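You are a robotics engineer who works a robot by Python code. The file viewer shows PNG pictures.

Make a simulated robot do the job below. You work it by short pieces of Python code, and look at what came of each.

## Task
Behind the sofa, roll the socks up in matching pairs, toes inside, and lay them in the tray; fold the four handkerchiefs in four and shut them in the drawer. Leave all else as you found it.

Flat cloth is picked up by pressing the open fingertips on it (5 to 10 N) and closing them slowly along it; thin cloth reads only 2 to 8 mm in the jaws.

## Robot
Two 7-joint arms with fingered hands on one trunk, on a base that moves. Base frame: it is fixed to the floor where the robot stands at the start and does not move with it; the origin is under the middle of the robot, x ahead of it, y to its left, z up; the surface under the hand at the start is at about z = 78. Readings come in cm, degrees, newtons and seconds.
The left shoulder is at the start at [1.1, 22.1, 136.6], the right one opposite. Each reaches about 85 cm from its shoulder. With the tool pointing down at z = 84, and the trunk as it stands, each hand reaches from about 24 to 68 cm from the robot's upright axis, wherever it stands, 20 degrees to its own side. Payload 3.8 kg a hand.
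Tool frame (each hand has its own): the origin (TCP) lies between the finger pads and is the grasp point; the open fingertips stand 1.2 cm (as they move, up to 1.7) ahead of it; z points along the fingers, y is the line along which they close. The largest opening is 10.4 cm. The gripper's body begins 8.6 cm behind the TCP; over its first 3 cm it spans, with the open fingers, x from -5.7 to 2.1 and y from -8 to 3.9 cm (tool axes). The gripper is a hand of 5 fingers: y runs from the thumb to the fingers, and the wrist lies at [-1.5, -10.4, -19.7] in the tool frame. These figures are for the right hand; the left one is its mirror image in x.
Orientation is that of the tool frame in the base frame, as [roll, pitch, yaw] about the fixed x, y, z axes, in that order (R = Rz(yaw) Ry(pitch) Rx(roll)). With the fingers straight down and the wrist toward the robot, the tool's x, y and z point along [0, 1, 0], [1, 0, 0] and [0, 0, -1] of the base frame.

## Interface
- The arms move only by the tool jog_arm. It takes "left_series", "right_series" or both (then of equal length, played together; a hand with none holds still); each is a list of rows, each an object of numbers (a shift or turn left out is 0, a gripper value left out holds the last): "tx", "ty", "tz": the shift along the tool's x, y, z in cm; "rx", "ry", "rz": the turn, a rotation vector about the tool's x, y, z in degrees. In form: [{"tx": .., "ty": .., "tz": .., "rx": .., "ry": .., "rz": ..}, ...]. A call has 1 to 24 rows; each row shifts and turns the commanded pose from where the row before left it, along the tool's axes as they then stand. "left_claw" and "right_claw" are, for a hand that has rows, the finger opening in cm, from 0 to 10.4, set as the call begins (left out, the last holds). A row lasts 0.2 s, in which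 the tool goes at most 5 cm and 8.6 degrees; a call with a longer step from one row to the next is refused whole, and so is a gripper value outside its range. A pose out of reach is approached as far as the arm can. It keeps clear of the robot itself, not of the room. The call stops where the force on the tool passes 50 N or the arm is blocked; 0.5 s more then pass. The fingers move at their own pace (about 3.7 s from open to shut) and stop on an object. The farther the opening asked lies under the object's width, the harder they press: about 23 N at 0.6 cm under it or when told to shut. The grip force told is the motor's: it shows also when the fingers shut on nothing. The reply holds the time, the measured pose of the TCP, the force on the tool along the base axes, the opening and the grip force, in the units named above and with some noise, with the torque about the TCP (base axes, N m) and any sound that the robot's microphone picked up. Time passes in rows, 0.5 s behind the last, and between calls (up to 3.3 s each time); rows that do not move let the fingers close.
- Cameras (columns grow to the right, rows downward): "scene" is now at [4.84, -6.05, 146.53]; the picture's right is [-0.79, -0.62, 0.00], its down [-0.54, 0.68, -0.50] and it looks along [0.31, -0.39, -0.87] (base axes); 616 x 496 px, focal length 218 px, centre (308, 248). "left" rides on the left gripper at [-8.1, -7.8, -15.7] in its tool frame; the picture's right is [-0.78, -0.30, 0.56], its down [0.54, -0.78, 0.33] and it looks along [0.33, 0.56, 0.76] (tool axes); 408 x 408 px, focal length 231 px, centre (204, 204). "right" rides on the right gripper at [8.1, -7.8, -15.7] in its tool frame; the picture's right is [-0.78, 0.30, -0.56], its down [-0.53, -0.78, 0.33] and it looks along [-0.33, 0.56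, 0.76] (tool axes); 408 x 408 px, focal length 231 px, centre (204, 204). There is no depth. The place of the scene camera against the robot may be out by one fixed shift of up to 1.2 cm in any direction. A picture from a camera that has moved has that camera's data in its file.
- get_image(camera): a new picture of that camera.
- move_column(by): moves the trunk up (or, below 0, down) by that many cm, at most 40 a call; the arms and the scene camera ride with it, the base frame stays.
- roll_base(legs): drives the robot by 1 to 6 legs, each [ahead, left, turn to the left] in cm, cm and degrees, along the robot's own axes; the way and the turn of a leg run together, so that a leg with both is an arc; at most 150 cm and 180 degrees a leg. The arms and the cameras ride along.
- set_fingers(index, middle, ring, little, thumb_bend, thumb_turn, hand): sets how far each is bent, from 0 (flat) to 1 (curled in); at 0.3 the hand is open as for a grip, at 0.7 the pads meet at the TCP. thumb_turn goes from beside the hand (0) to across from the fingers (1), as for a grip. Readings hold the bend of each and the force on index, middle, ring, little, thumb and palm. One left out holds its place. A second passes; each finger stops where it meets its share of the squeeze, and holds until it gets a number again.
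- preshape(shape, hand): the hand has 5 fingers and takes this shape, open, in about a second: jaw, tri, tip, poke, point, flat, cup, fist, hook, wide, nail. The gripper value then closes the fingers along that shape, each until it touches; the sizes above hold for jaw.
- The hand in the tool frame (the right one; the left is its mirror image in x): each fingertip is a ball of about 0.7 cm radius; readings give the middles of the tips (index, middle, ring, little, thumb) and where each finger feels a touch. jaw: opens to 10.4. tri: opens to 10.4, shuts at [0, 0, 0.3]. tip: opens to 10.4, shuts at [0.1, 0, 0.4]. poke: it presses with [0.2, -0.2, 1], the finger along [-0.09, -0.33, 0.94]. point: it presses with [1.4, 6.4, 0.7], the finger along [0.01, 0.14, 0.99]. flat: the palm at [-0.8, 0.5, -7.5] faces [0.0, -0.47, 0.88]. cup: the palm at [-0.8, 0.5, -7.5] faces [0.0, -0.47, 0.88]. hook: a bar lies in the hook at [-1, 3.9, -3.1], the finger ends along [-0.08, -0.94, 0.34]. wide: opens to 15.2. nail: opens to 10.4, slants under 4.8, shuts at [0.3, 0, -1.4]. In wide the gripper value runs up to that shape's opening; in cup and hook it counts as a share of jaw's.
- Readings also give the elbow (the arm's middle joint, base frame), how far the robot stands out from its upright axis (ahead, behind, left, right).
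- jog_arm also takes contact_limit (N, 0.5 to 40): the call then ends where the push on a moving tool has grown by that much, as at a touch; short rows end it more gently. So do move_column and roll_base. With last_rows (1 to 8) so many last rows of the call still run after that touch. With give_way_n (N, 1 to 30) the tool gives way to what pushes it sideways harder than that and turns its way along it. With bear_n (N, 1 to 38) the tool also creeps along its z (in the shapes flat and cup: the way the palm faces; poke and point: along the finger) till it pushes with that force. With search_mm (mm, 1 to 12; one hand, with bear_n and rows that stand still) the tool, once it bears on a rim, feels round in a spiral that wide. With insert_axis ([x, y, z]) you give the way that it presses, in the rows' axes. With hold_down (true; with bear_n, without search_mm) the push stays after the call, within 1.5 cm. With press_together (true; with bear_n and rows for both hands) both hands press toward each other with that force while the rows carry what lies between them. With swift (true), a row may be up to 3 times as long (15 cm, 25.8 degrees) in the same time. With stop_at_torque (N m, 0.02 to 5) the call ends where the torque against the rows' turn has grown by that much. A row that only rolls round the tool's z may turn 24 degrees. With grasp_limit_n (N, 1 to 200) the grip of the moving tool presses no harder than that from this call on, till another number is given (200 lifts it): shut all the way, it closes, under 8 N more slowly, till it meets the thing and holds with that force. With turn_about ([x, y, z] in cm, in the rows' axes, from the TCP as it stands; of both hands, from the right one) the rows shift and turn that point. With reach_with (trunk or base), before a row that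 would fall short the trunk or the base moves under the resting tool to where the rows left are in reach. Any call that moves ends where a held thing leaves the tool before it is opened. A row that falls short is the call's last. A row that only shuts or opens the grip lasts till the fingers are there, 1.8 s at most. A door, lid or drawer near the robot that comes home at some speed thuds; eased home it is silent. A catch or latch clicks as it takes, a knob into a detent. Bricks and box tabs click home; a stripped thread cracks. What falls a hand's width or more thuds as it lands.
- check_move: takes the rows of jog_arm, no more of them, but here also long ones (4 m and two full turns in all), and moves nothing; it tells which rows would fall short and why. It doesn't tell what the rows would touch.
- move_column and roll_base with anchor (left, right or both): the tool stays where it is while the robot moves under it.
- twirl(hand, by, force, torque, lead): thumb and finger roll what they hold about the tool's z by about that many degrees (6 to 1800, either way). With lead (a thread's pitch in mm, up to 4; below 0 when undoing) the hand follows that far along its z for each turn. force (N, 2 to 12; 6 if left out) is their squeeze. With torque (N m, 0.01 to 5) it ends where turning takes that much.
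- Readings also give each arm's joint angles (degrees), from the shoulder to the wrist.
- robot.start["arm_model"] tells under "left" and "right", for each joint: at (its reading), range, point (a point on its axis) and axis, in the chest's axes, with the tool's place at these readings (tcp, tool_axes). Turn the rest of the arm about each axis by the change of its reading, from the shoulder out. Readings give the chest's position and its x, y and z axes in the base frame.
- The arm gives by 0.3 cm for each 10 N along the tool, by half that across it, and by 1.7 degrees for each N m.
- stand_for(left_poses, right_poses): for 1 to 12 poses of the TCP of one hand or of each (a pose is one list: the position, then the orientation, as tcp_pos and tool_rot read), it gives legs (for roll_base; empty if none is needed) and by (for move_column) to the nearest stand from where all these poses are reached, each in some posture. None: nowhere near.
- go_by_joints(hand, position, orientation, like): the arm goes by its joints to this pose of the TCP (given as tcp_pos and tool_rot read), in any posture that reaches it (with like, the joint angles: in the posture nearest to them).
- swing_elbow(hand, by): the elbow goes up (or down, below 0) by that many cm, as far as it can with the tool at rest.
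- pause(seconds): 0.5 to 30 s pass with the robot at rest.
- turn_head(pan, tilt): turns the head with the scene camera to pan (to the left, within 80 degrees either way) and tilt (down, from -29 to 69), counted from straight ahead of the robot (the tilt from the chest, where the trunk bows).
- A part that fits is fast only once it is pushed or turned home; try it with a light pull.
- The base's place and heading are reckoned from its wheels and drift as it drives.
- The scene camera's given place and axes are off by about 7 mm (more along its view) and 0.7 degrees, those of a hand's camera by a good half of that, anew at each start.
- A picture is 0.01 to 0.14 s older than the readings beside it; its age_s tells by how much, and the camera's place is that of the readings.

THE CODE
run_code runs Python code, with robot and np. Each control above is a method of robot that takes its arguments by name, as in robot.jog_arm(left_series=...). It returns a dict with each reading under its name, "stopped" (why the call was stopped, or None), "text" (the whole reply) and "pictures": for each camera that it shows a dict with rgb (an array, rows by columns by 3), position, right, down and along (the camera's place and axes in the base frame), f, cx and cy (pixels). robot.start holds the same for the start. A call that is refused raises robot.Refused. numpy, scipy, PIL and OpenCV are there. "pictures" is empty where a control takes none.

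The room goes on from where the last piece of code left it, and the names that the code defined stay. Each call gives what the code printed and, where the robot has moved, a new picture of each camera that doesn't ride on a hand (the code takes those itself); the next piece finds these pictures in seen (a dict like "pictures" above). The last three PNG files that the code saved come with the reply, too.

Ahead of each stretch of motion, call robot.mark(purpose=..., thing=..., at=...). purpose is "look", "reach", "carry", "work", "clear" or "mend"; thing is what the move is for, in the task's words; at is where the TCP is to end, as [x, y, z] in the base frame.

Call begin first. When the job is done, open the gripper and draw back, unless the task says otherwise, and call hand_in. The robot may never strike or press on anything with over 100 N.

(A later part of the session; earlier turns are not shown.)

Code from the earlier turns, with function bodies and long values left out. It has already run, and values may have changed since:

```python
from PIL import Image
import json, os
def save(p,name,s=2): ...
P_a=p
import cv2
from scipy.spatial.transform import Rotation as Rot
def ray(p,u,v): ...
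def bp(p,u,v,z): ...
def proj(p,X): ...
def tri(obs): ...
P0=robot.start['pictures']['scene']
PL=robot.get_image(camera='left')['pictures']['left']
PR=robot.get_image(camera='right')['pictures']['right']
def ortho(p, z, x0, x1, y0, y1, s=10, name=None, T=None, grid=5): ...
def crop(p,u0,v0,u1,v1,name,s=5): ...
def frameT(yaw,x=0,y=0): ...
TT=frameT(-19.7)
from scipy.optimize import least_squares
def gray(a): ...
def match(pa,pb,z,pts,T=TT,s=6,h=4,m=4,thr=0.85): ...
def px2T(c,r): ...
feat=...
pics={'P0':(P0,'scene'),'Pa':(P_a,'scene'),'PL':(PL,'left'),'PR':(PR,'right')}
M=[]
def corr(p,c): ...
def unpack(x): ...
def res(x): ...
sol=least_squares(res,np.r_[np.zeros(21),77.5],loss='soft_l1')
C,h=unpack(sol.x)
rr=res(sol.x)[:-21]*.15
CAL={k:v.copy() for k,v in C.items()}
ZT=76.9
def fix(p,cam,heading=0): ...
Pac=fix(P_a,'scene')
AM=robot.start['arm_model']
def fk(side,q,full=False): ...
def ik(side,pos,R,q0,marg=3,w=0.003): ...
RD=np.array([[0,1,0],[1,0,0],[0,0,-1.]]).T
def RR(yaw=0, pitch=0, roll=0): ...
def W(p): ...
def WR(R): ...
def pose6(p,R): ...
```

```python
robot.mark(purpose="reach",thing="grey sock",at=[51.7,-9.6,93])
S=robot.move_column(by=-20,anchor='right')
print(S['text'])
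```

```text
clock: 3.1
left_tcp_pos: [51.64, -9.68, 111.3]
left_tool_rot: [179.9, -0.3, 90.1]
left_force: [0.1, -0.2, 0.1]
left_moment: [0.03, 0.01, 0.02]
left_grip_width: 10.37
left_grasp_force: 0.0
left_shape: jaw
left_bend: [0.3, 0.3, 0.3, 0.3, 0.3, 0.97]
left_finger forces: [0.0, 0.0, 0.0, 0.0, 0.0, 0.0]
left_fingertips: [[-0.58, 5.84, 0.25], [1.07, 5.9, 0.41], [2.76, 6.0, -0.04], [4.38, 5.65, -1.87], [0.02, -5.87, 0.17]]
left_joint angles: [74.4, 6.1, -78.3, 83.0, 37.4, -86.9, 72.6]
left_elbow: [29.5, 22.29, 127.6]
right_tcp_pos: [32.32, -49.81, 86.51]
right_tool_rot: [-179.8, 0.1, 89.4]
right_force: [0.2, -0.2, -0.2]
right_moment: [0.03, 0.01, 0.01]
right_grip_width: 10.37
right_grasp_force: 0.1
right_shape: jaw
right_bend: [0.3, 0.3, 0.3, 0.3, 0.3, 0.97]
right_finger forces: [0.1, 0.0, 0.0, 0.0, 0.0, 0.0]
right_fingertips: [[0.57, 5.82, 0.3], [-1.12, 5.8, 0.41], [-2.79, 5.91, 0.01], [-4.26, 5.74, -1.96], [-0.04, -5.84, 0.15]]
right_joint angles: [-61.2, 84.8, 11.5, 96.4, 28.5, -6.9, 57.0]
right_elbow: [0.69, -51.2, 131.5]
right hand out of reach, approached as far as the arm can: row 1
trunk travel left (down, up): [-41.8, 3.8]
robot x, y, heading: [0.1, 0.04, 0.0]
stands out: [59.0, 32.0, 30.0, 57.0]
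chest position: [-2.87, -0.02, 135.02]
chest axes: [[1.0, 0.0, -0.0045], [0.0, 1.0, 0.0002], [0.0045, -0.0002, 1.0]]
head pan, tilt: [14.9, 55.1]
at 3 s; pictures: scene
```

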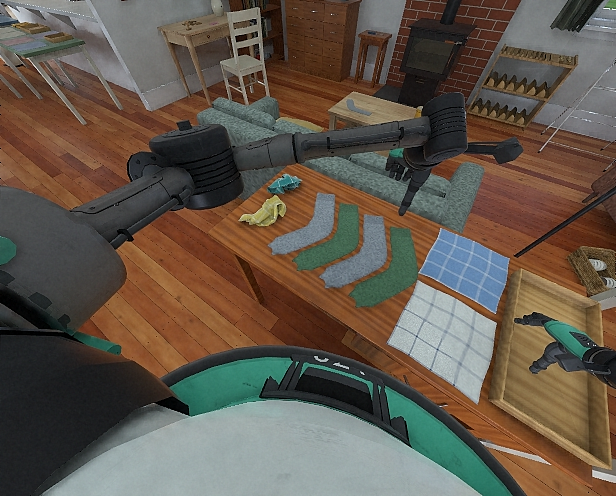

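```python
def segd(a,b,c,d):
    t=np.linspace(0,1,12)[:,None];P=a+(b-a)*t;Q=c+(d-c)*t
    return np.min(np.linalg.norm(P[:,None]-Q[None],axis=-1))
def caps(side,q):
    p,R,pts,ax=fk(side,q,True);sx=1 if side=='right' else -1
    cam=p+R@[8.1*sx,-7.8,-15.7]
    return [(pts[1],pts[3],6),(pts[3],pts[5],4.5),(pts[6],p+R@[-1.5*sx,0,-3],4.5),(pts[6],cam,2.5)]
def armgap(ql,qr):
    return min(segd(a,b,c,d)-r1-r2 for a,b,r1 in caps('left',ql) for c,d,r2 in caps('right',qr))
def tochest(st,p,R):
    X,Y,h,z=st;Rz=Rot.from_euler('z',h,degrees=True).as_matrix()
    c=np.array([X,Y,z])+Rz@[-3,0,0]
    return Rz.T@(np.array(p,float)-c),Rz.T@R
def marg(side,q):
    rg=np.array(AM[side]['range']);return np.minimum(q-rg[:,0],rg[:,1]-q).min()
QL=np.array([40,30,-50,90,30,-40,60.]);QR=np.array([40,30,-50,70,30,-40,60.])
for st in [(5,24,28,117),(5,26,20,117),(5,24,28,110),(3,24,35,110),(7,20,28,112)]:
    o=[]
    for y,z in [(4,78),(16,78),(28,93),(40,78)]:
        ql,el=ik('left',*tochest(st,[40,y,z],RR(-27)),QL);qr,er=ik('right',*tochest(st,[72,y,z],RR(24)),QR)
        o.append((y,round(el,1),round(er,1),round(marg('left',ql)),round(marg('right',qr)),round(qr[3]),round(armgap(ql,qr),1)))
    print(st,o)
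print(bp(Pac,262,305,0)@TT[:3,:3])
```

```text
(5, 24, 28, 117) [(4, np.float64(0.7), np.float64(0.0), 3, 63, 81, np.float64(11.5)), (16, np.float64(0.0), np.float64(0.0), 22, 63, 81, np.float64(14.3)), (28, np.float64(0.0), np.float64(0.0), 27, 44, 84, np.float64(14.4)), (40, np.float64(0.0), np.float64(0.0), 35, 42, 51, np.float64(17.5))]
(5, 26, 20, 117) [(4, np.float64(0.3), np.float64(0.0), 3, 70, 72, np.float64(8.0)), (16, np.float64(0.0), np.float64(0.0), 25, 67, 73, np.float64(12.3)), (28, np.float64(0.0), np.float64(0.0), 23, 45, 76, np.float64(13.6)), (40, np.float64(0.0), np.float64(0.0), 29, 31, 38, np.float64(17.5))]
(5, 24, 28, 110) [(4, np.float64(1.1), np.float64(0.0), 3, 56, 88, np.float64(7.6)), (16, np.float64(0.0), np.float64(0.0), 21, 56, 88, np.float64(10.5)), (28, np.float64(0.0), np.float64(0.0), 26, 36, 84, np.float64(13.5)), (40, np.float64(0.0), np.float64(0.0), 28, 46, 60, np.float64(17.5))]
(3, 24, 35, 110) [(4, np.float64(3.1), np.float64(0.0), 3, 56, 88, np.float64(4.9)), (16, np.float64(0.0), np.float64(0.0), 14, 55, 89, np.float64(10.5)), (28, np.float64(0.0), np.float64(0.0), 29, 37, 86, np.float64(12.4)), (40, np.float64(0.0), np.float64(0.0), 38, 53, 64, np.float64(17.5))]
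(7, 20, 28, 112) [(4, np.float64(0.0), np.float64(0.0), 9, 51, 93, np.float64(9.5)), (16, np.float64(0.0), np.float64(0.0), 30, 54, 90, np.float64(13.6)), (28, np.float64(0.0), np.float64(0.0), 20, 36, 85, np.float64(16.5)), (40, np.float64(0.0), np.float64(0.0), 26, 40, 55, np.float64(17.5))]
[32.0433043  60.41634802  0.        ]
at 3 s; pictures: none, as the robot has not moved
```

```python
def Tp(p): return TT[:3,:3].T@(np.array(p,float)-TT[:3,3])
def cur(side,S_=None):
    s=S_ or S
    return Tp(s[side+'_tcp_pos']),TT[:3,:3].T@Rot.from_euler('xyz',s[side+'_tool_rot'],degrees=True).as_matrix()
def ypr(R):
    M=RD.T@R; 
    # R = Rz(yaw) RD Rx(-p) Ry(r) = RD Rz(-yaw) Rx(-p) Ry(r)
    a=Rot.from_matrix(M).as_euler('ZXY',degrees=True);return np.array([-a[0],-a[1],a[2]])
def base(S_=None):
    x,y,h=(S_ or S)['robot x, y, heading'];p=Tp([x,y,0]);return np.array([p[0],p[1],h-np.degrees(np.arctan2(TT[1,0],TT[0,0]))])
def brief(sides=('left','right')):
    print('t',S['clock'],'stopped:',S['stopped'],'base',base().round(1),'chest',np.round(Tp(S['chest position']),1),'bow',round(np.degrees(np.arcsin(-S['chest axes'][0][2])),1))
    for s in sides:
        p,R=cur(s);print(' ',s,p.round(2),'ypr',ypr(R).round(1),'F',np.round(TT[:3,:3].T@S[s+'_force'],1),'w',S[s+'_grip_width'],'g',S[s+'_grasp_force'],'ff',S[s+'_finger forces'],'q',np.round(S[s+'_joint angles']).astype(int).tolist())
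    known=('clock','left_','right_','trunk travel','robot x','stands out','chest ','head pan')
    for l in S['text'].split('\n'):
        if not l.startswith(known): print('  !',l)
def drive(X,Y,h,**kw):
    global S
    b=base();d=Rot.from_euler('z',-(b[2]+h)/2,degrees=True).apply([X-b[0],Y-b[1],0])
    a=np.radians(h-b[2])/2;k=1 if abs(a)<1e-4 else a/np.sin(a)
    S=robot.roll_base(legs=[[float(d[0]*k),float(d[1]*k),float(h-b[2])]],**kw);brief()
def mark(purpose,thing,p): robot.mark(purpose=purpose,thing=thing,at=[round(float(v),1) for v in W(p)])
def snap(cam='scene'):
    p=robot.get_image(camera=cam)['pictures'][cam]
    return fix(p,cam,S['robot x, y, heading'][2])
mark('reach','grey sock',[40,16,90])
drive(6,22,25)
p=snap();ortho(p,ZT,20,95,-65,75,s=10,T=TT,name='o.png');
```

```text
t 5.5 stopped: None base [ 6.6 22.3 24.7] chest [  3.8  20.8 135. ] bow 0.2
  left [ 57.27  35.14 111.28] ypr [25.  -0.   0.3] F [-0.3  0.1  0.2] w 10.37 g 0.0 ff [0.1, 0.0, 0.1, 0.1, 0.0, 0.0] q [74, 6, -78, 83, 37, -87, 73]
  right [56.69 -9.46 86.46] ypr [24.3 -0.2  0.2] F [-0.   0.4 -0.5] w 10.37 g 0.0 ff [0.1, 0.1, 0.0, 0.0, 0.0, 0.0] q [-60, 85, 11, 96, 28, -6, 57]
at 6 s; pictures: scene, o.png
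```

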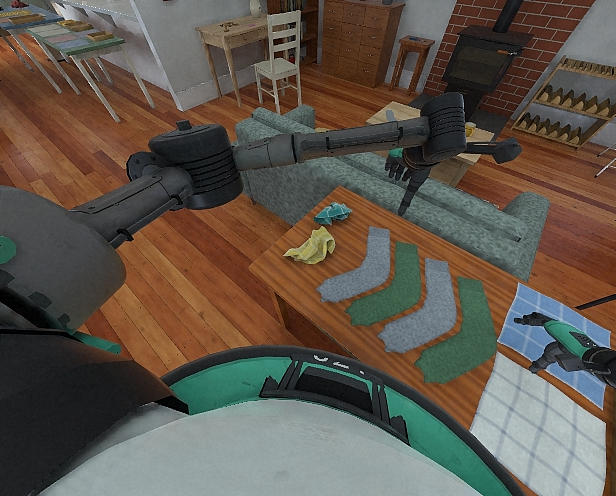

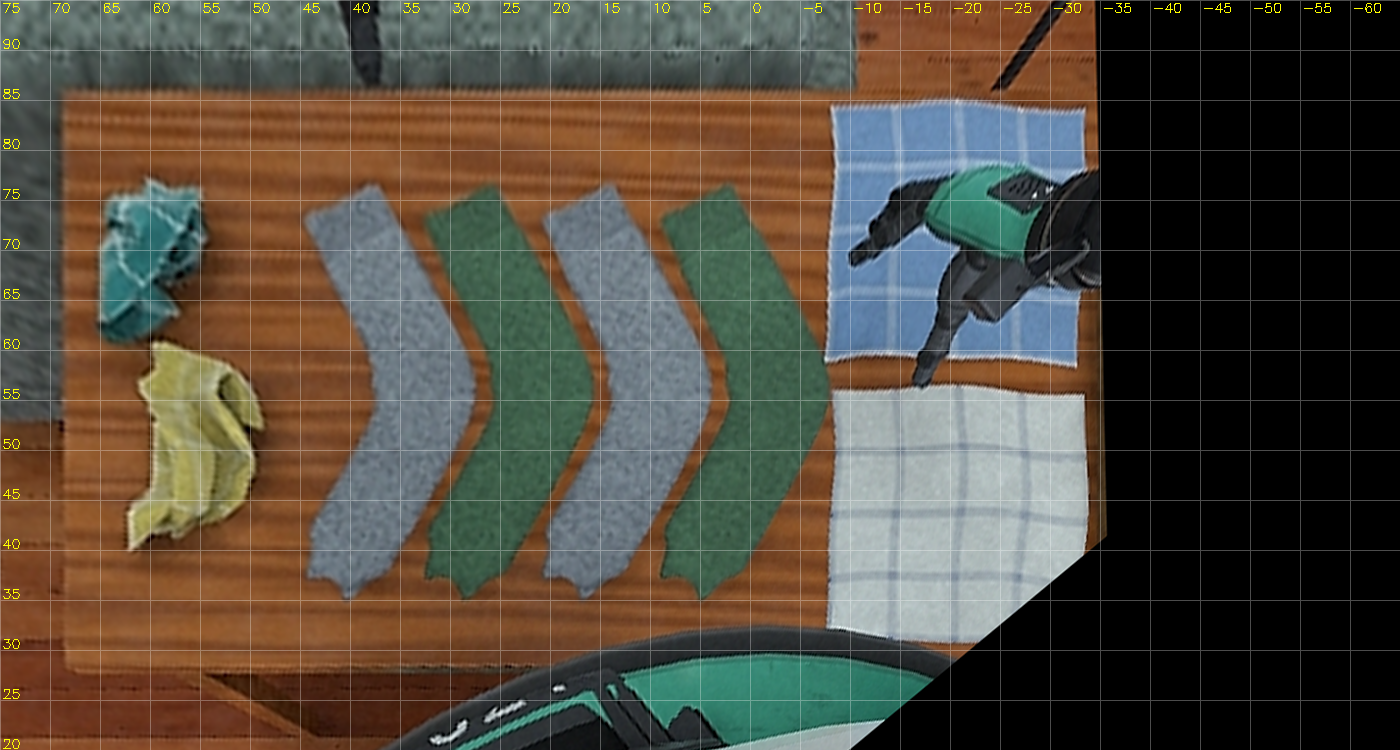

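```python
from scipy.interpolate import PchipInterpolator
from scipy.spatial.transform import Slerp
def mkrows(poses,p0,R0):
    rows=[]
    for p,R in poses:
        d=R0.T@(p-p0);rv=np.degrees(Rot.from_matrix(R0.T@R).as_rotvec())
        rows.append(dict(tx=float(d[0]),ty=float(d[1]),tz=float(d[2]),rx=float(rv[0]),ry=float(rv[1]),rz=float(rv[2])));p0,R0=p,R
    return rows
def plan(way,step=4.0,astep=7.5,start=None,nmin=1):
    """way: {side:[(pos,R),...]} same count; smooth path through the waypoints, table frame"""
    sides=list(way);K={}
    for s in sides:
        p0,R0=(start or {}).get(s) or cur(s)
        ps=[p0];Rs=[R0]
        for p,R in way[s]: ps.append(np.array(p,float));Rs.append(Rs[-1] if R is None else R)
        K[s]=(np.array(ps),Rs)
    n=len(K[sides[0]][0]);dur=[]
    for i in range(n-1):
        dur.append(max(0.2,max(max(np.linalg.norm(K[s][0][i+1]-K[s][0][i])/step,np.degrees(Rot.from_matrix(K[s][1][i].T@K[s][1][i+1]).magnitude())/astep) for s in sides)))
    t=np.r_[0,np.cumsum(dur)];N=max(nmin,int(np.ceil(t[-1]-1e-6)))
    while True:
        ts=np.linspace(0,t[-1],N+1)[1:];out={};ok=True;PP={}
        for s in sides:
            P=PchipInterpolator(t,K[s][0])(ts);Rm=Slerp(t,Rot.from_matrix(np.array(K[s][1])))(np.clip(ts,0,t[-1])).as_matrix()
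            out[s]=mkrows(list(zip(P,Rm)),K[s][0][0],K[s][1][0]);PP[s]=list(zip(P,Rm))
            for r in out[s]:
                if np.linalg.norm([r['tx'],r['ty'],r['tz']])>4.95 or np.linalg.norm([r['rx'],r['ry'],r['rz']])>8.5: ok=False
        if ok: return out
        N+=1
def check(way,**kw):
    # coarse check with long rows
    rows={s:mkrows([(np.array(p,float),R) for p,R in way[s]],*cur(s)) for s in way}
    r=robot.check_move(**{s+'_series':rows[s] for s in rows});print('check:',r['text'][:700])
def run(rows,claw=None,quiet=False,**kw):
    global S
    n=len(next(iter(rows.values())));k=int(np.ceil(n/24));m=int(np.ceil(n/k))
    for i in range(0,n,m):
        a={s+'_series':rows[s][i:i+m] for s in rows}
        if claw and i==0: a.update({s+'_claw':float(claw[s]) for s in claw})
        S=robot.jog_arm(**a,**kw)
        if S['stopped']: break
    if not quiet: brief(list(rows))
    return S
def go(way,claw=None,step=4.0,astep=7.5,start=None,nmin=1,quiet=False,**kw):
    return run(plan(way,step,astep,start,nmin),claw,quiet,**kw)
way={'left':[([42,20,104],RR(-27))],'right':[([66,8,104],RR(24))]}
check(way)
```

```text
check: every row is in reach
left fingertips at the last pose, as now bent (base frame): [[49.8, 0.1, 103.7], [51.2, 1.2, 103.6], [52.5, 2.3, 104.0], [53.3, 3.5, 105.9], [42.3, 9.0, 103.8]]
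right fingertips at the last pose, as now bent (base frame): [[70.6, -13.6, 103.7], [70.8, -15.3, 103.6], [70.9, -17.0, 104.0], [70.8, -18.5, 105.9], [58.9, -15.1, 103.8]]
at 6 s; pictures: scene
```

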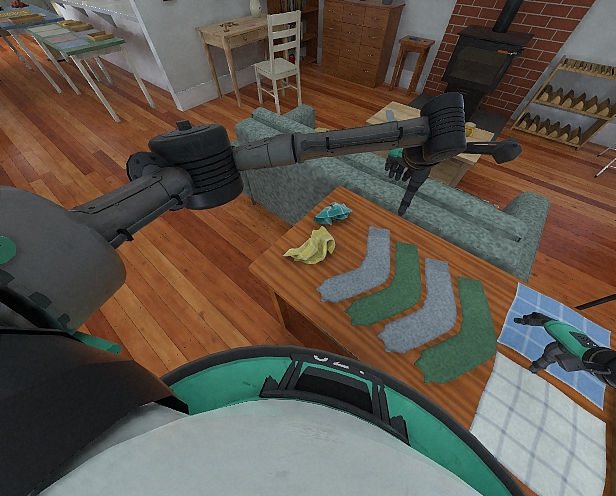

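```python
mark('reach','grey sock',[71.4,16.1,86])
way={'left':[([39.7,16.5,104],RR(-26))],'right':[([71.4,15.5,104],RR(24))]}
go(way,claw={'left':4.0,'right':4.0})
if not S['stopped']:
    S=robot.move_column(by=-18);brief()
print(S['left_fingertips'],S['right_fingertips'])
pl=snap('left');pr=snap('right');save(pl,'l.png');save(pr,'r.png')
```

```text
t 8.5 stopped: None base [ 6.6 22.3 24.7] chest [  3.8  20.8 135.1] bow 0.3
  left [ 39.72  16.54 104.02] ypr [-25.8  -0.1   0.2] F [ 0.   0.  -0.1] w 4.05 g 0.0 ff [0.0, 0.1, 0.1, 0.0, 0.0, 0.1] q [66, 6, -93, 111, 35, -72, 57]
  right [ 71.36  15.56 104.04] ypr [23.9 -0.   0.1] F [0.1 0.1 0. ] w 4.07 g 0.0 ff [0.0, 0.0, 0.0, 0.1, 0.0, 0.0] q [32, 48, -28, 91, 42, -66, 22]
  ! left joints allow a turn about the tool's z of: [140.0, -90.0]
  ! right joints allow a turn about the tool's z of: [130.0, -90.0]
t 11.3 stopped: None base [ 6.6 22.3 24.7] chest [  6.8  22.2 116.8] bow 7.1
  left [39.69 16.55 86.2 ] ypr [-25.9  -0.1   0.1] F [-0.1 -0.1  0. ] w 4.07 g 0.2 ff [0.0, 0.1, 0.1, 0.0, 0.1, 0.0] q [46, 3, -77, 115, 18, -87, 40]
  right [71.32 15.48 86.24] ypr [24.2  0.2  0.2] F [ 0.1 -0.1 -0.1] w 4.07 g 0.0 ff [0.0, 0.0, 0.0, 0.1, 0.0, 0.0] q [29, 48, -16, 101, 40, -71, 21]
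[[-0.57, 2.71, 0.37], [1.11, 2.74, 0.41], [2.66, 2.75, -0.06], [4.21, 3.02, -1.2], [-0.06, -2.72, 0.32]] [[0.61, 2.73, 0.47], [-1.06, 2.63, 0.44], [-2.72, 2.81, -0.01], [-4.28, 2.91, -1.15], [0.0, -2.75, 0.24]]
at 11 s; pictures: scene, l.png, r.png
```

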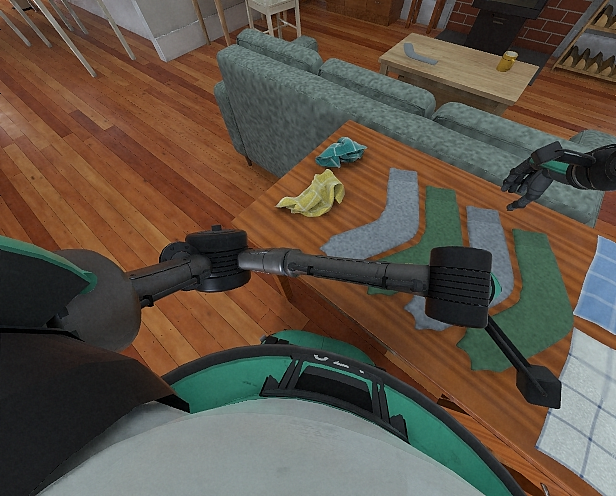

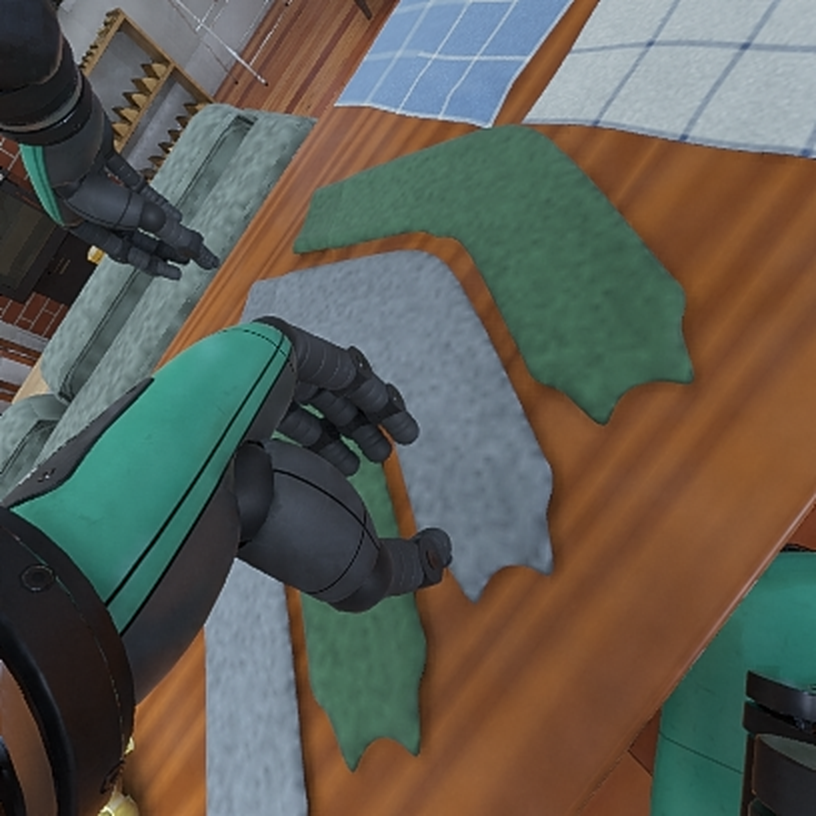

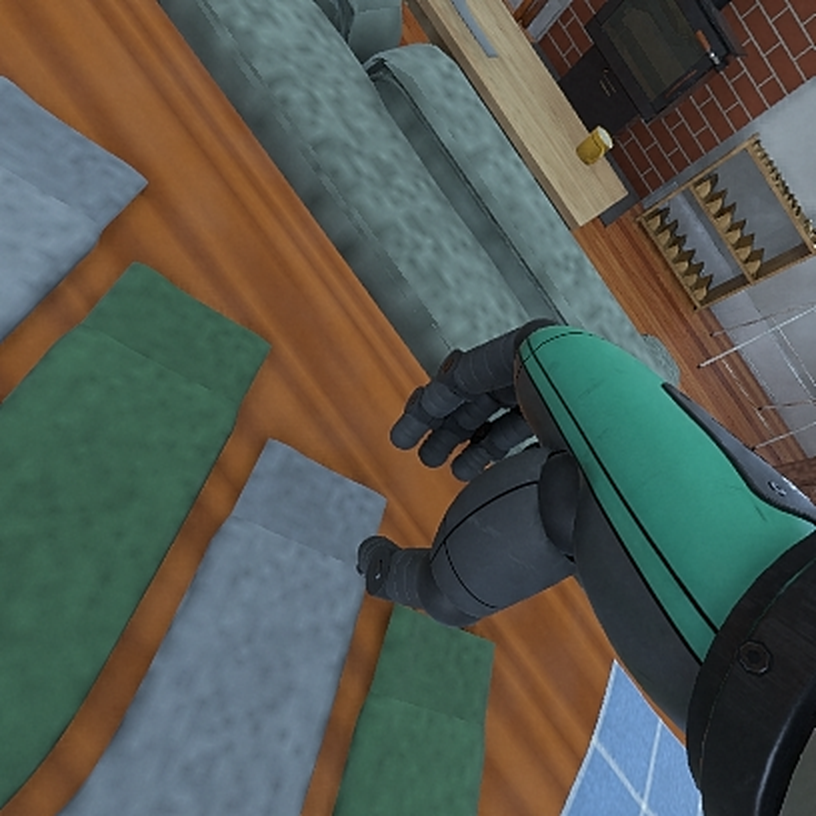

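```python
ps=snap()
ims=[]
for q in (pl,pr,ps):
    ortho(q,ZT+0.2,28,86,-10,50,s=10,T=TT,name='t.png');ims.append(np.array(Image.open('t.png')))
os.remove('t.png')
Image.fromarray(np.hstack(ims)).save('o.png')
```

```text
at 11 s; pictures: o.png
```

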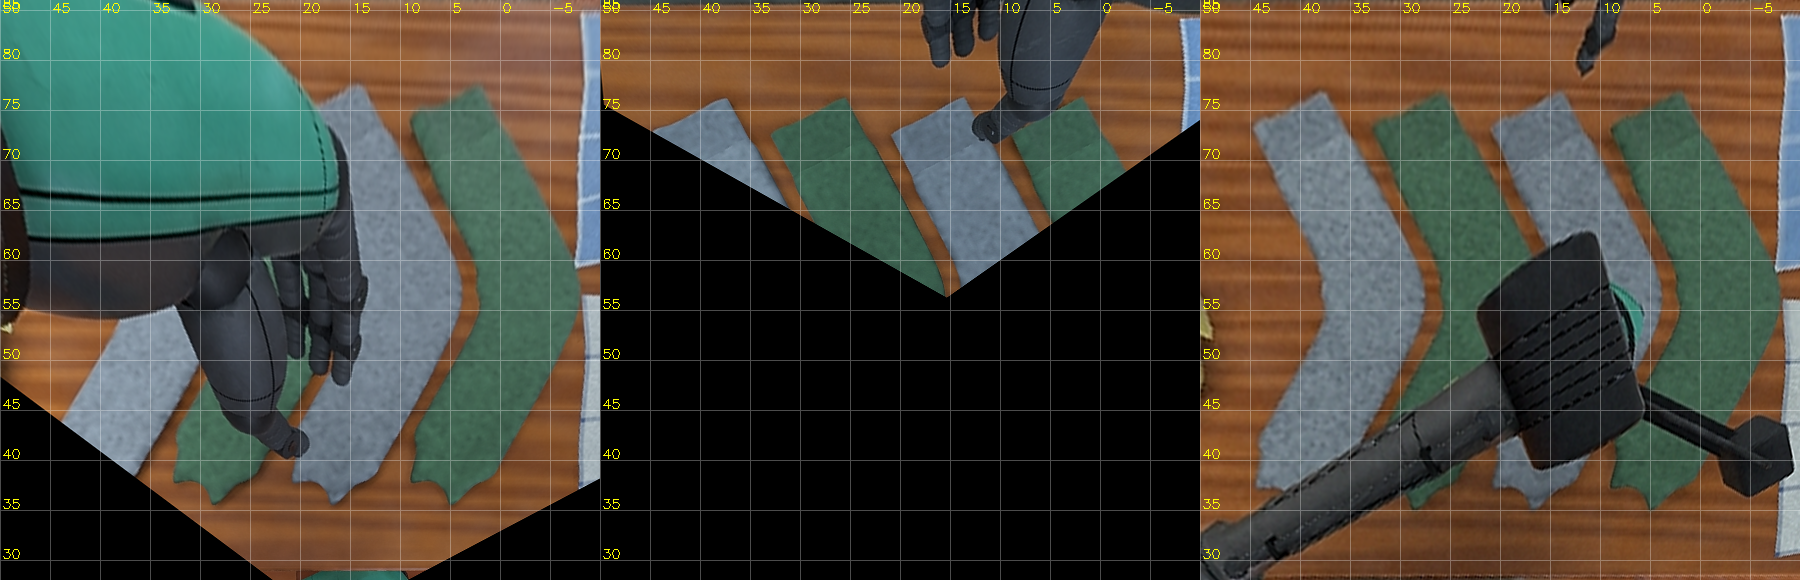

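```python
def still(sides,n): return {s:[dict(tx=0.,ty=0.,tz=0.) for _ in range(n)] for s in sides}
mark('reach','grey sock',[70.8,16.1,78.4])
go({'left':[([40.3,16.0,79.8],RR(-26))],'right':[([70.8,16.1,79.8],RR(24))]},step=2.5)
run(still(['left','right'],5),bear_n=6)
pl=snap('left');pr=snap('right');save(pl,'l.png');save(pr,'r.png')
```

```text
t 12.4 stopped: None base [ 6.6 22.3 24.7] chest [  6.9  22.3 116.8] bow 7.1
  left [40.32 16.01 79.67] ypr [-26.    0.1   0. ] F [0.2 0.1 0. ] w 4.07 g 0.1 ff [0.0, 0.0, 0.0, 0.0, 0.1, 0.1] q [42, 4, -82, 108, 13, -77, 40]
  right [70.79 16.07 79.61] ypr [24.  -0.3 -0.2] F [0.1 0.  0.3] w 4.07 g 0.1 ff [0.1, 0.0, 0.0, 0.1, 0.0, 0.0] q [25, 45, -19, 96, 35, -64, 21]
  ! left joints allow a turn about the tool's z of: [130.0, -50.0]
  ! right joints allow a turn about the tool's z of: [150.0, -110.0]
t 13.9 stopped: None base [ 6.6 22.3 24.7] chest [  6.8  22.3 116.8] bow 7.0
  left [40.37 16.   79.12] ypr [-26.    0.4   0. ] F [ 1.  -0.3  6.8] w 3.94 g 0.0 ff [0.1, 0.1, 0.0, 0.0, 0.0, 0.0] q [42, 5, -82, 108, 13, -76, 40]
  right [70.86 16.12 79.01] ypr [24.  -0.1 -0.2] F [-0.7 -0.5  6.2] w 3.98 g 0.0 ff [0.0, 0.1, 0.1, 0.0, 0.0, 0.1] q [25, 44, -19, 95, 34, -63, 21]
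  ! left joints allow a turn about the tool's z of: [130.0, -50.0]
  ! right joints allow a turn about the tool's z of: [140.0, -110.0]
at 14 s; pictures: scene, l.png, r.png
```

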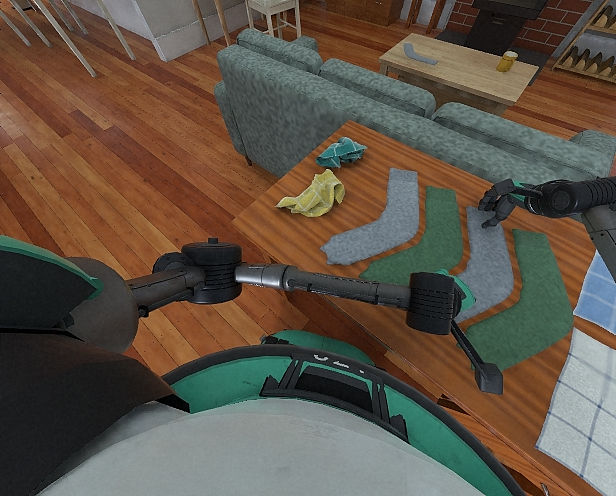

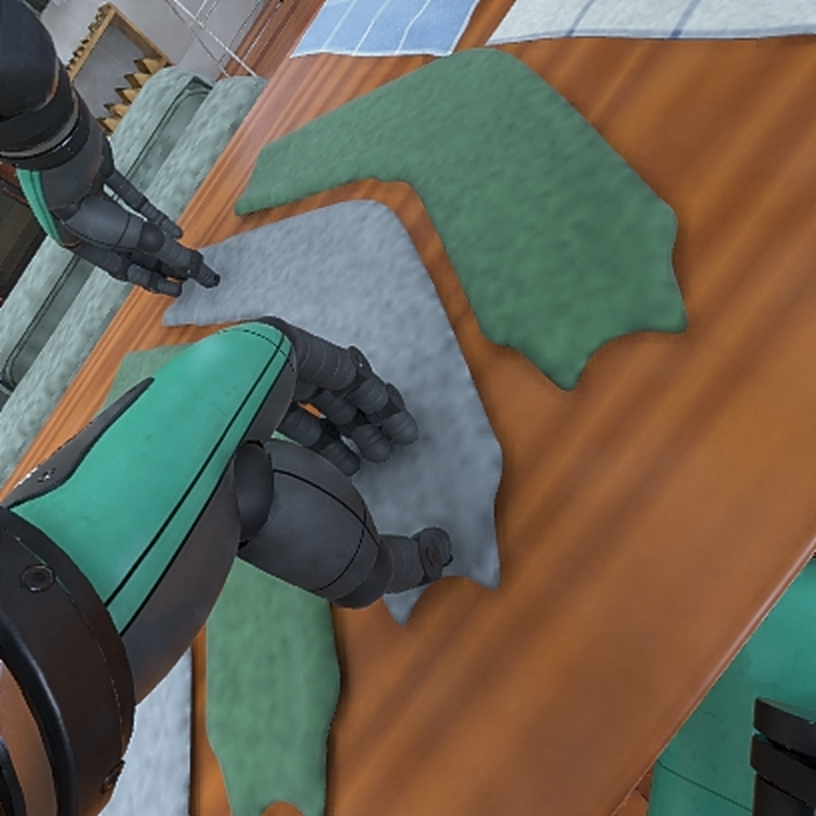

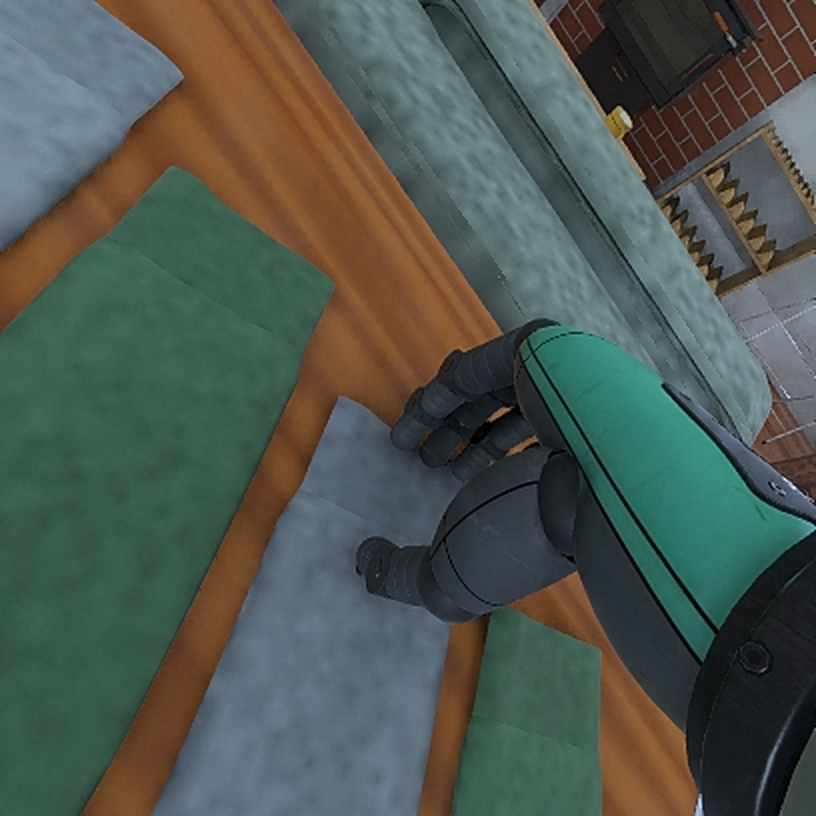

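```python
ZT=77.7
mark('work','grey sock',[70.8,16.1,79])
run(still(['left','right'],8),claw={'left':0,'right':0},bear_n=6)
print(S['left_fingertips'],S['right_fingertips'])
pl=snap('left');pr=snap('right');save(pl,'l.png');save(pr,'r.png')
```

```text
t 17.9 stopped: None base [ 6.6 22.3 24.7] chest [  6.8  22.3 116.8] bow 7.0
  left [40.34 16.   79.17] ypr [-26.    0.4   0. ] F [ 1.1 -0.   5.8] w 0.0 g 23.2 ff [0.0, 0.1, 0.1, 0.0, 0.0, 0.0] q [42, 5, -82, 108, 13, -76, 40]
  right [70.73 16.13 79.03] ypr [24.  -0.1 -0.1] F [-2.4  0.6  6. ] w 0.0 g 22.7 ff [0.0, 0.1, 0.0, 0.1, 0.1, 0.1] q [24, 44, -19, 96, 34, -63, 21]
  ! left joints allow a turn about the tool's z of: [130.0, -50.0]
  ! right joints allow a turn about the tool's z of: [140.0, -110.0]
[[-0.59, 0.56, 0.49], [1.27, 0.11, 0.45], [2.72, 0.01, 0.17], [4.31, 0.23, -1.1], [0.07, -0.49, 0.24]] [[0.71, 0.25, 0.44], [-1.08, 0.16, 0.28], [-2.69, -0.15, 0.03], [-4.29, 0.08, -1.28], [-0.14, -0.79, 0.4]]
at 19 s; pictures: scene, l.png, r.png
```

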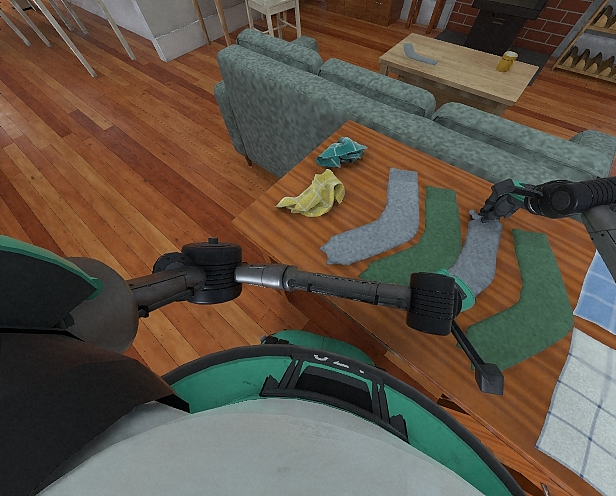

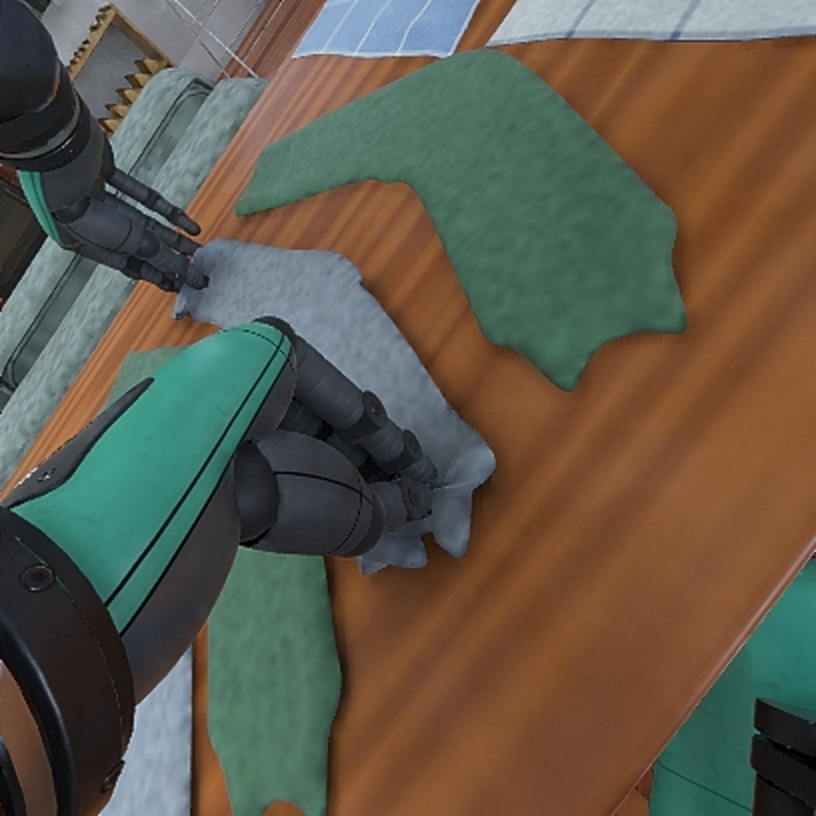

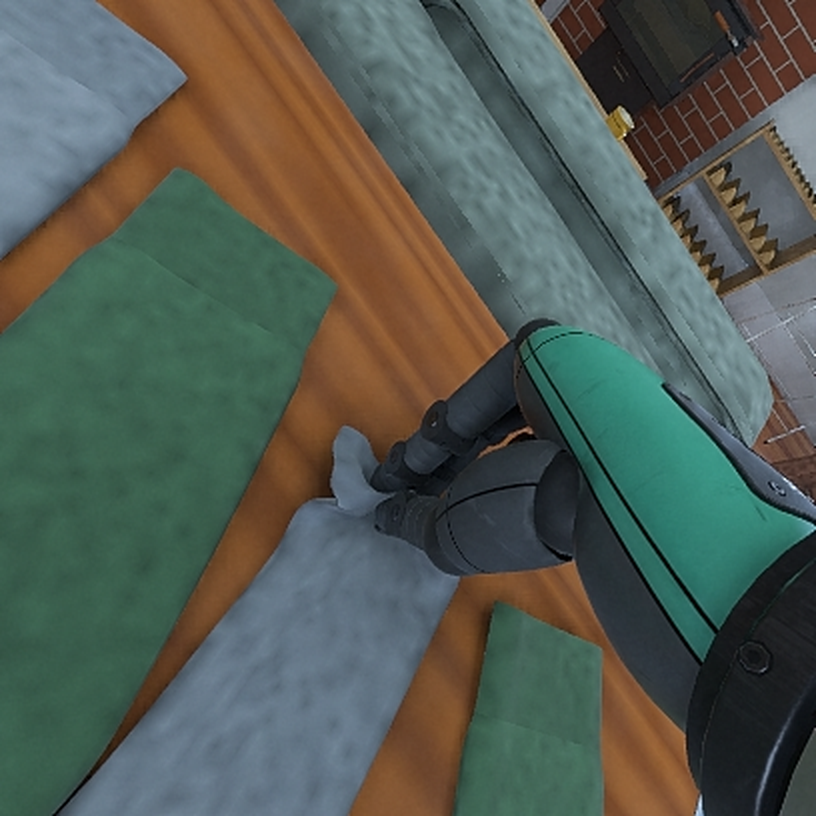

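```python
def multi(ps,x0,x1,y0,y1,s=10,name='o.png',z=None):
    ims=[]
    for q in ps:
        ortho(q,ZT+0.2 if z is None else z,x0,x1,y0,y1,s=s,T=TT,name='/tmp/t.png');ims.append(np.array(Image.open('/tmp/t.png')))
    Image.fromarray(np.hstack(ims)).save(name)
def hands(name='h.png',s=2):
    global pl,pr
    pl=snap('left');pr=snap('right')
    im=Image.fromarray(np.hstack([pl['rgb'],pr['rgb']]).astype('uint8'));im.resize((im.width*s,im.height*s),Image.LANCZOS).save(name)
mark('carry','grey sock',[69,24,93])
go({'left':[([41.5,14,85],RR(-26)),([42.3,16,92.5],RR(-26)),([42.3,22,93.5],RR(-26))],'right':[([69.8,14,85],RR(24)),([68.8,16,92.5],RR(24)),([68.8,22,93.5],RR(24))]},step=2.5)
hands();ps=snap();save(ps,'s.png')
```

```text
t 22.7 stopped: None base [ 6.6 22.3 24.7] chest [  6.9  22.3 116.8] bow 7.1
  left [42.41 22.02 93.13] ypr [-25.9  -0.3  -0. ] F [ 0.  -0.1  0. ] w 0.0 g 22.7 ff [0.0, 0.1, 0.0, 0.0, 0.0, 0.0] q [64, 10, -73, 120, 38, -87, 44]
  right [68.88 22.03 93.18] ypr [24.  -0.2 -0.2] F [-0.3  0.4 -0.1] w 0.0 g 23.0 ff [0.1, 0.0, 0.0, 0.0, 0.1, 0.0] q [41, 42, -22, 106, 36, -85, 28]
  ! left joints allow a turn about the tool's z of: [170.0, -120.0]
  ! right joints allow a turn about the tool's z of: [160.0, -130.0]
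at 23 s; pictures: scene, h.png, s.png
```

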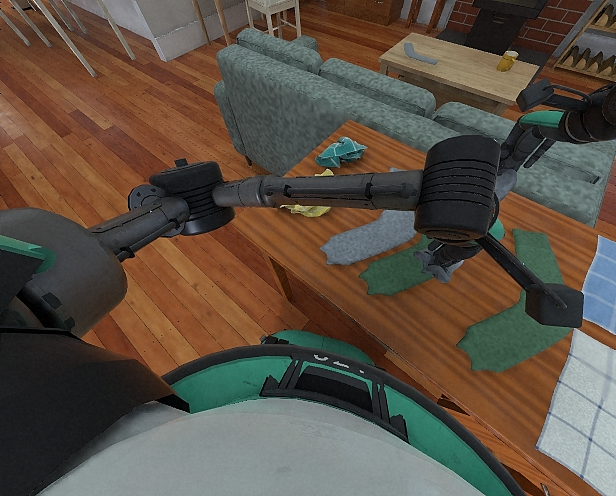

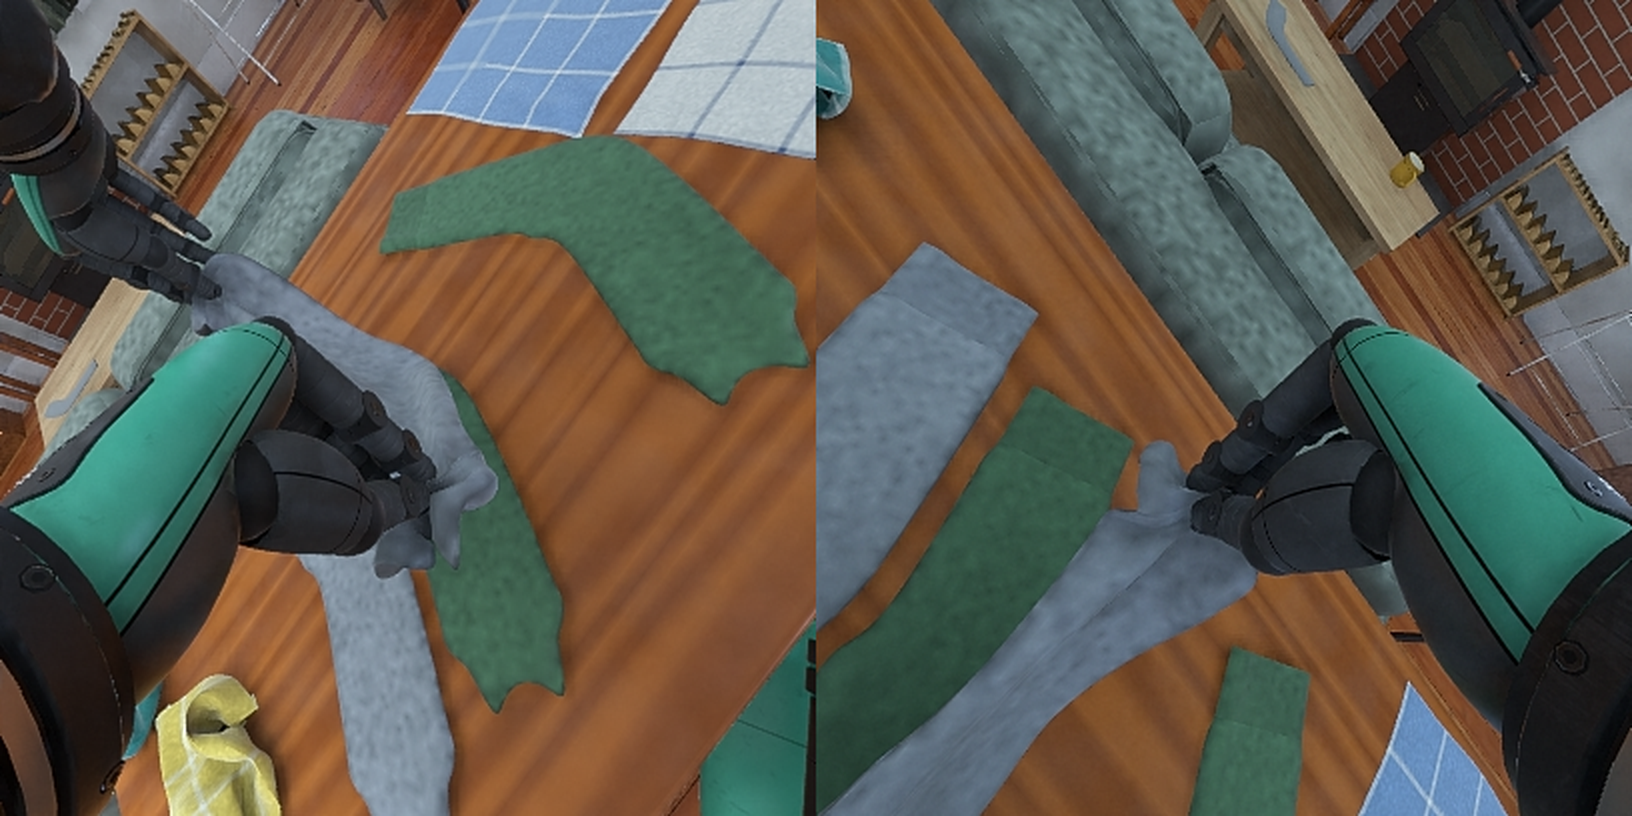

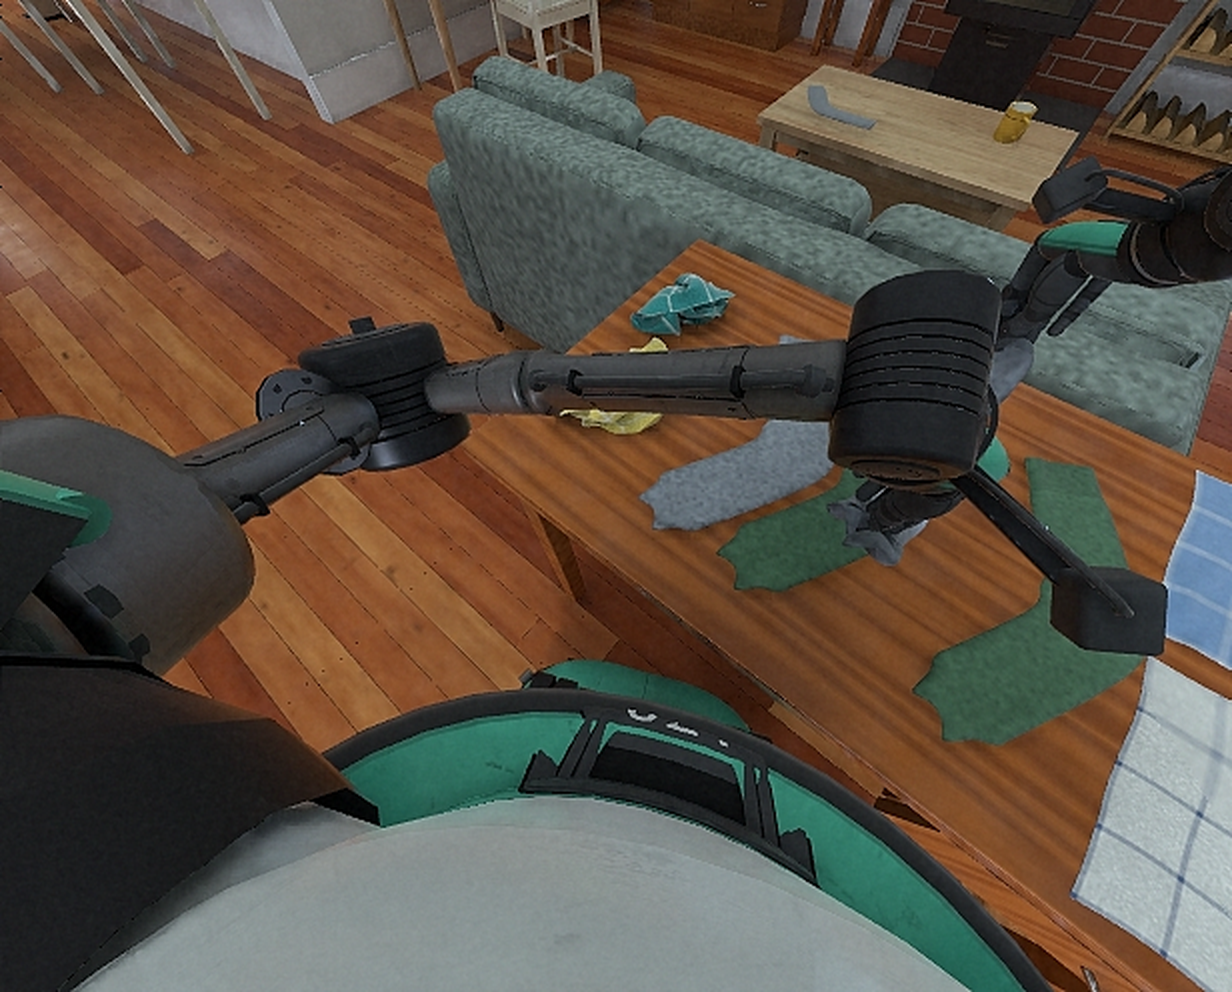

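```python
def bpT(p,u,v,axis,val):
    o,d=ray(p,u,v);o=Tp(o);d=TT[:3,:3].T@d;return o+d*(val-o[axis])/d[axis]
for uv in [(220,187),(205,174),(228,202)]:
    print(bpT(pl,*uv,0,55.5).round(1),bpT(pl,*uv,1,21).round(1))
crop(pl,80,100,280,300,'a.png',5)
```

```text
[55.5 16.5 79.2] [-10.5  21.  161.5]
[55.5 16.4 83.9] [ -6.7  21.  149.2]
[55.5 17.8 74.9] [-151.2   21.   370. ]
at 23 s; pictures: a.png
```

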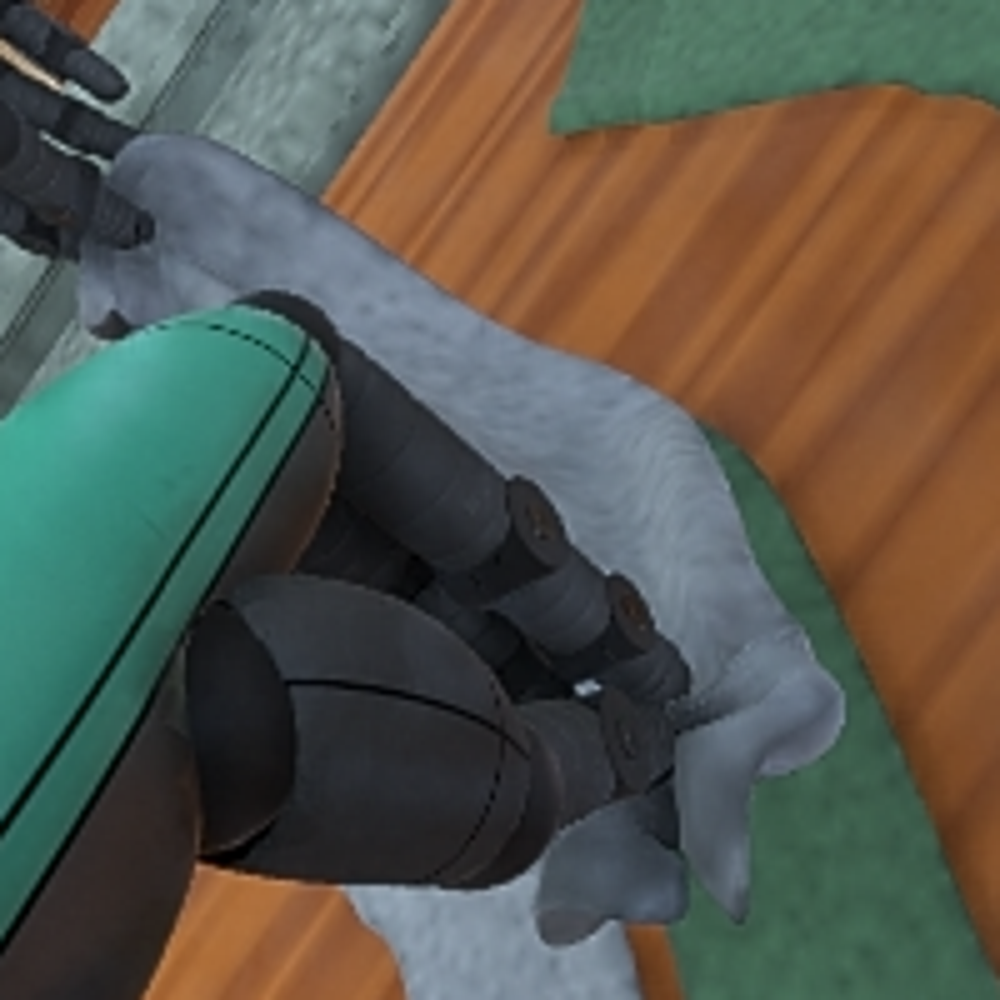

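```python
mark('carry','grey sock',[68.7,38.8,80])
yz=[(28,94.3),(32.5,92.5),(34,88),(36.6,83.3),(38.7,80.1)]
way={'left':[([42.4,y,z],RR(-26)) for y,z in yz],'right':[([68.7,y,z],RR(24)) for y,z in yz]}
check(way)
go(way,step=2.2)
hands();ps=snap();multi([pl,pr,ps],28,86,10,55)
```

```text
check: every row is in reach
left fingertips at the last pose, as now bent (base frame): [[52.9, 21.3, 79.6], [54.0, 22.8, 79.6], [54.9, 24.0, 80.0], [56.2, 24.9, 81.3], [52.7, 22.4, 79.8]]
right fingertips at the last pose, as now bent (base frame): [[78.0, 14.0, 79.7], [78.1, 12.3, 79.8], [77.9, 10.6, 80.0], [78.2, 9.0, 81.3], [76.9, 13.1, 79.7]]
t 26.4 stopped: None base [ 6.6 22.3 24.7] chest [  6.9  22.3 116.8] bow 7.1
  left [42.42 38.69 80.05] ypr [-26.2  -0.   -0.1] F [ 0.2 -0.2  0.2] w 0.0 g 23.1 ff [0.0, 0.0, 0.0, 0.0, 0.0, 0.1] q [49, 41, -71, 119, 39, -59, 23]
  right [68.77 38.78 80.1 ] ypr [24.1  0.2 -0.1] F [ 0.3 -0.1  0.2] w 0.0 g 22.9 ff [0.0, 0.0, 0.0, 0.0, 0.0, 0.0] q [48, 18, -42, 77, 17, -69, 37]
  ! left joints allow a turn about the tool's z of: [200.0, -80.0]
  ! right joints allow a turn about the tool's z of: [80.0, -80.0]
at 27 s; pictures: scene, h.png, t.png, o.png
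```

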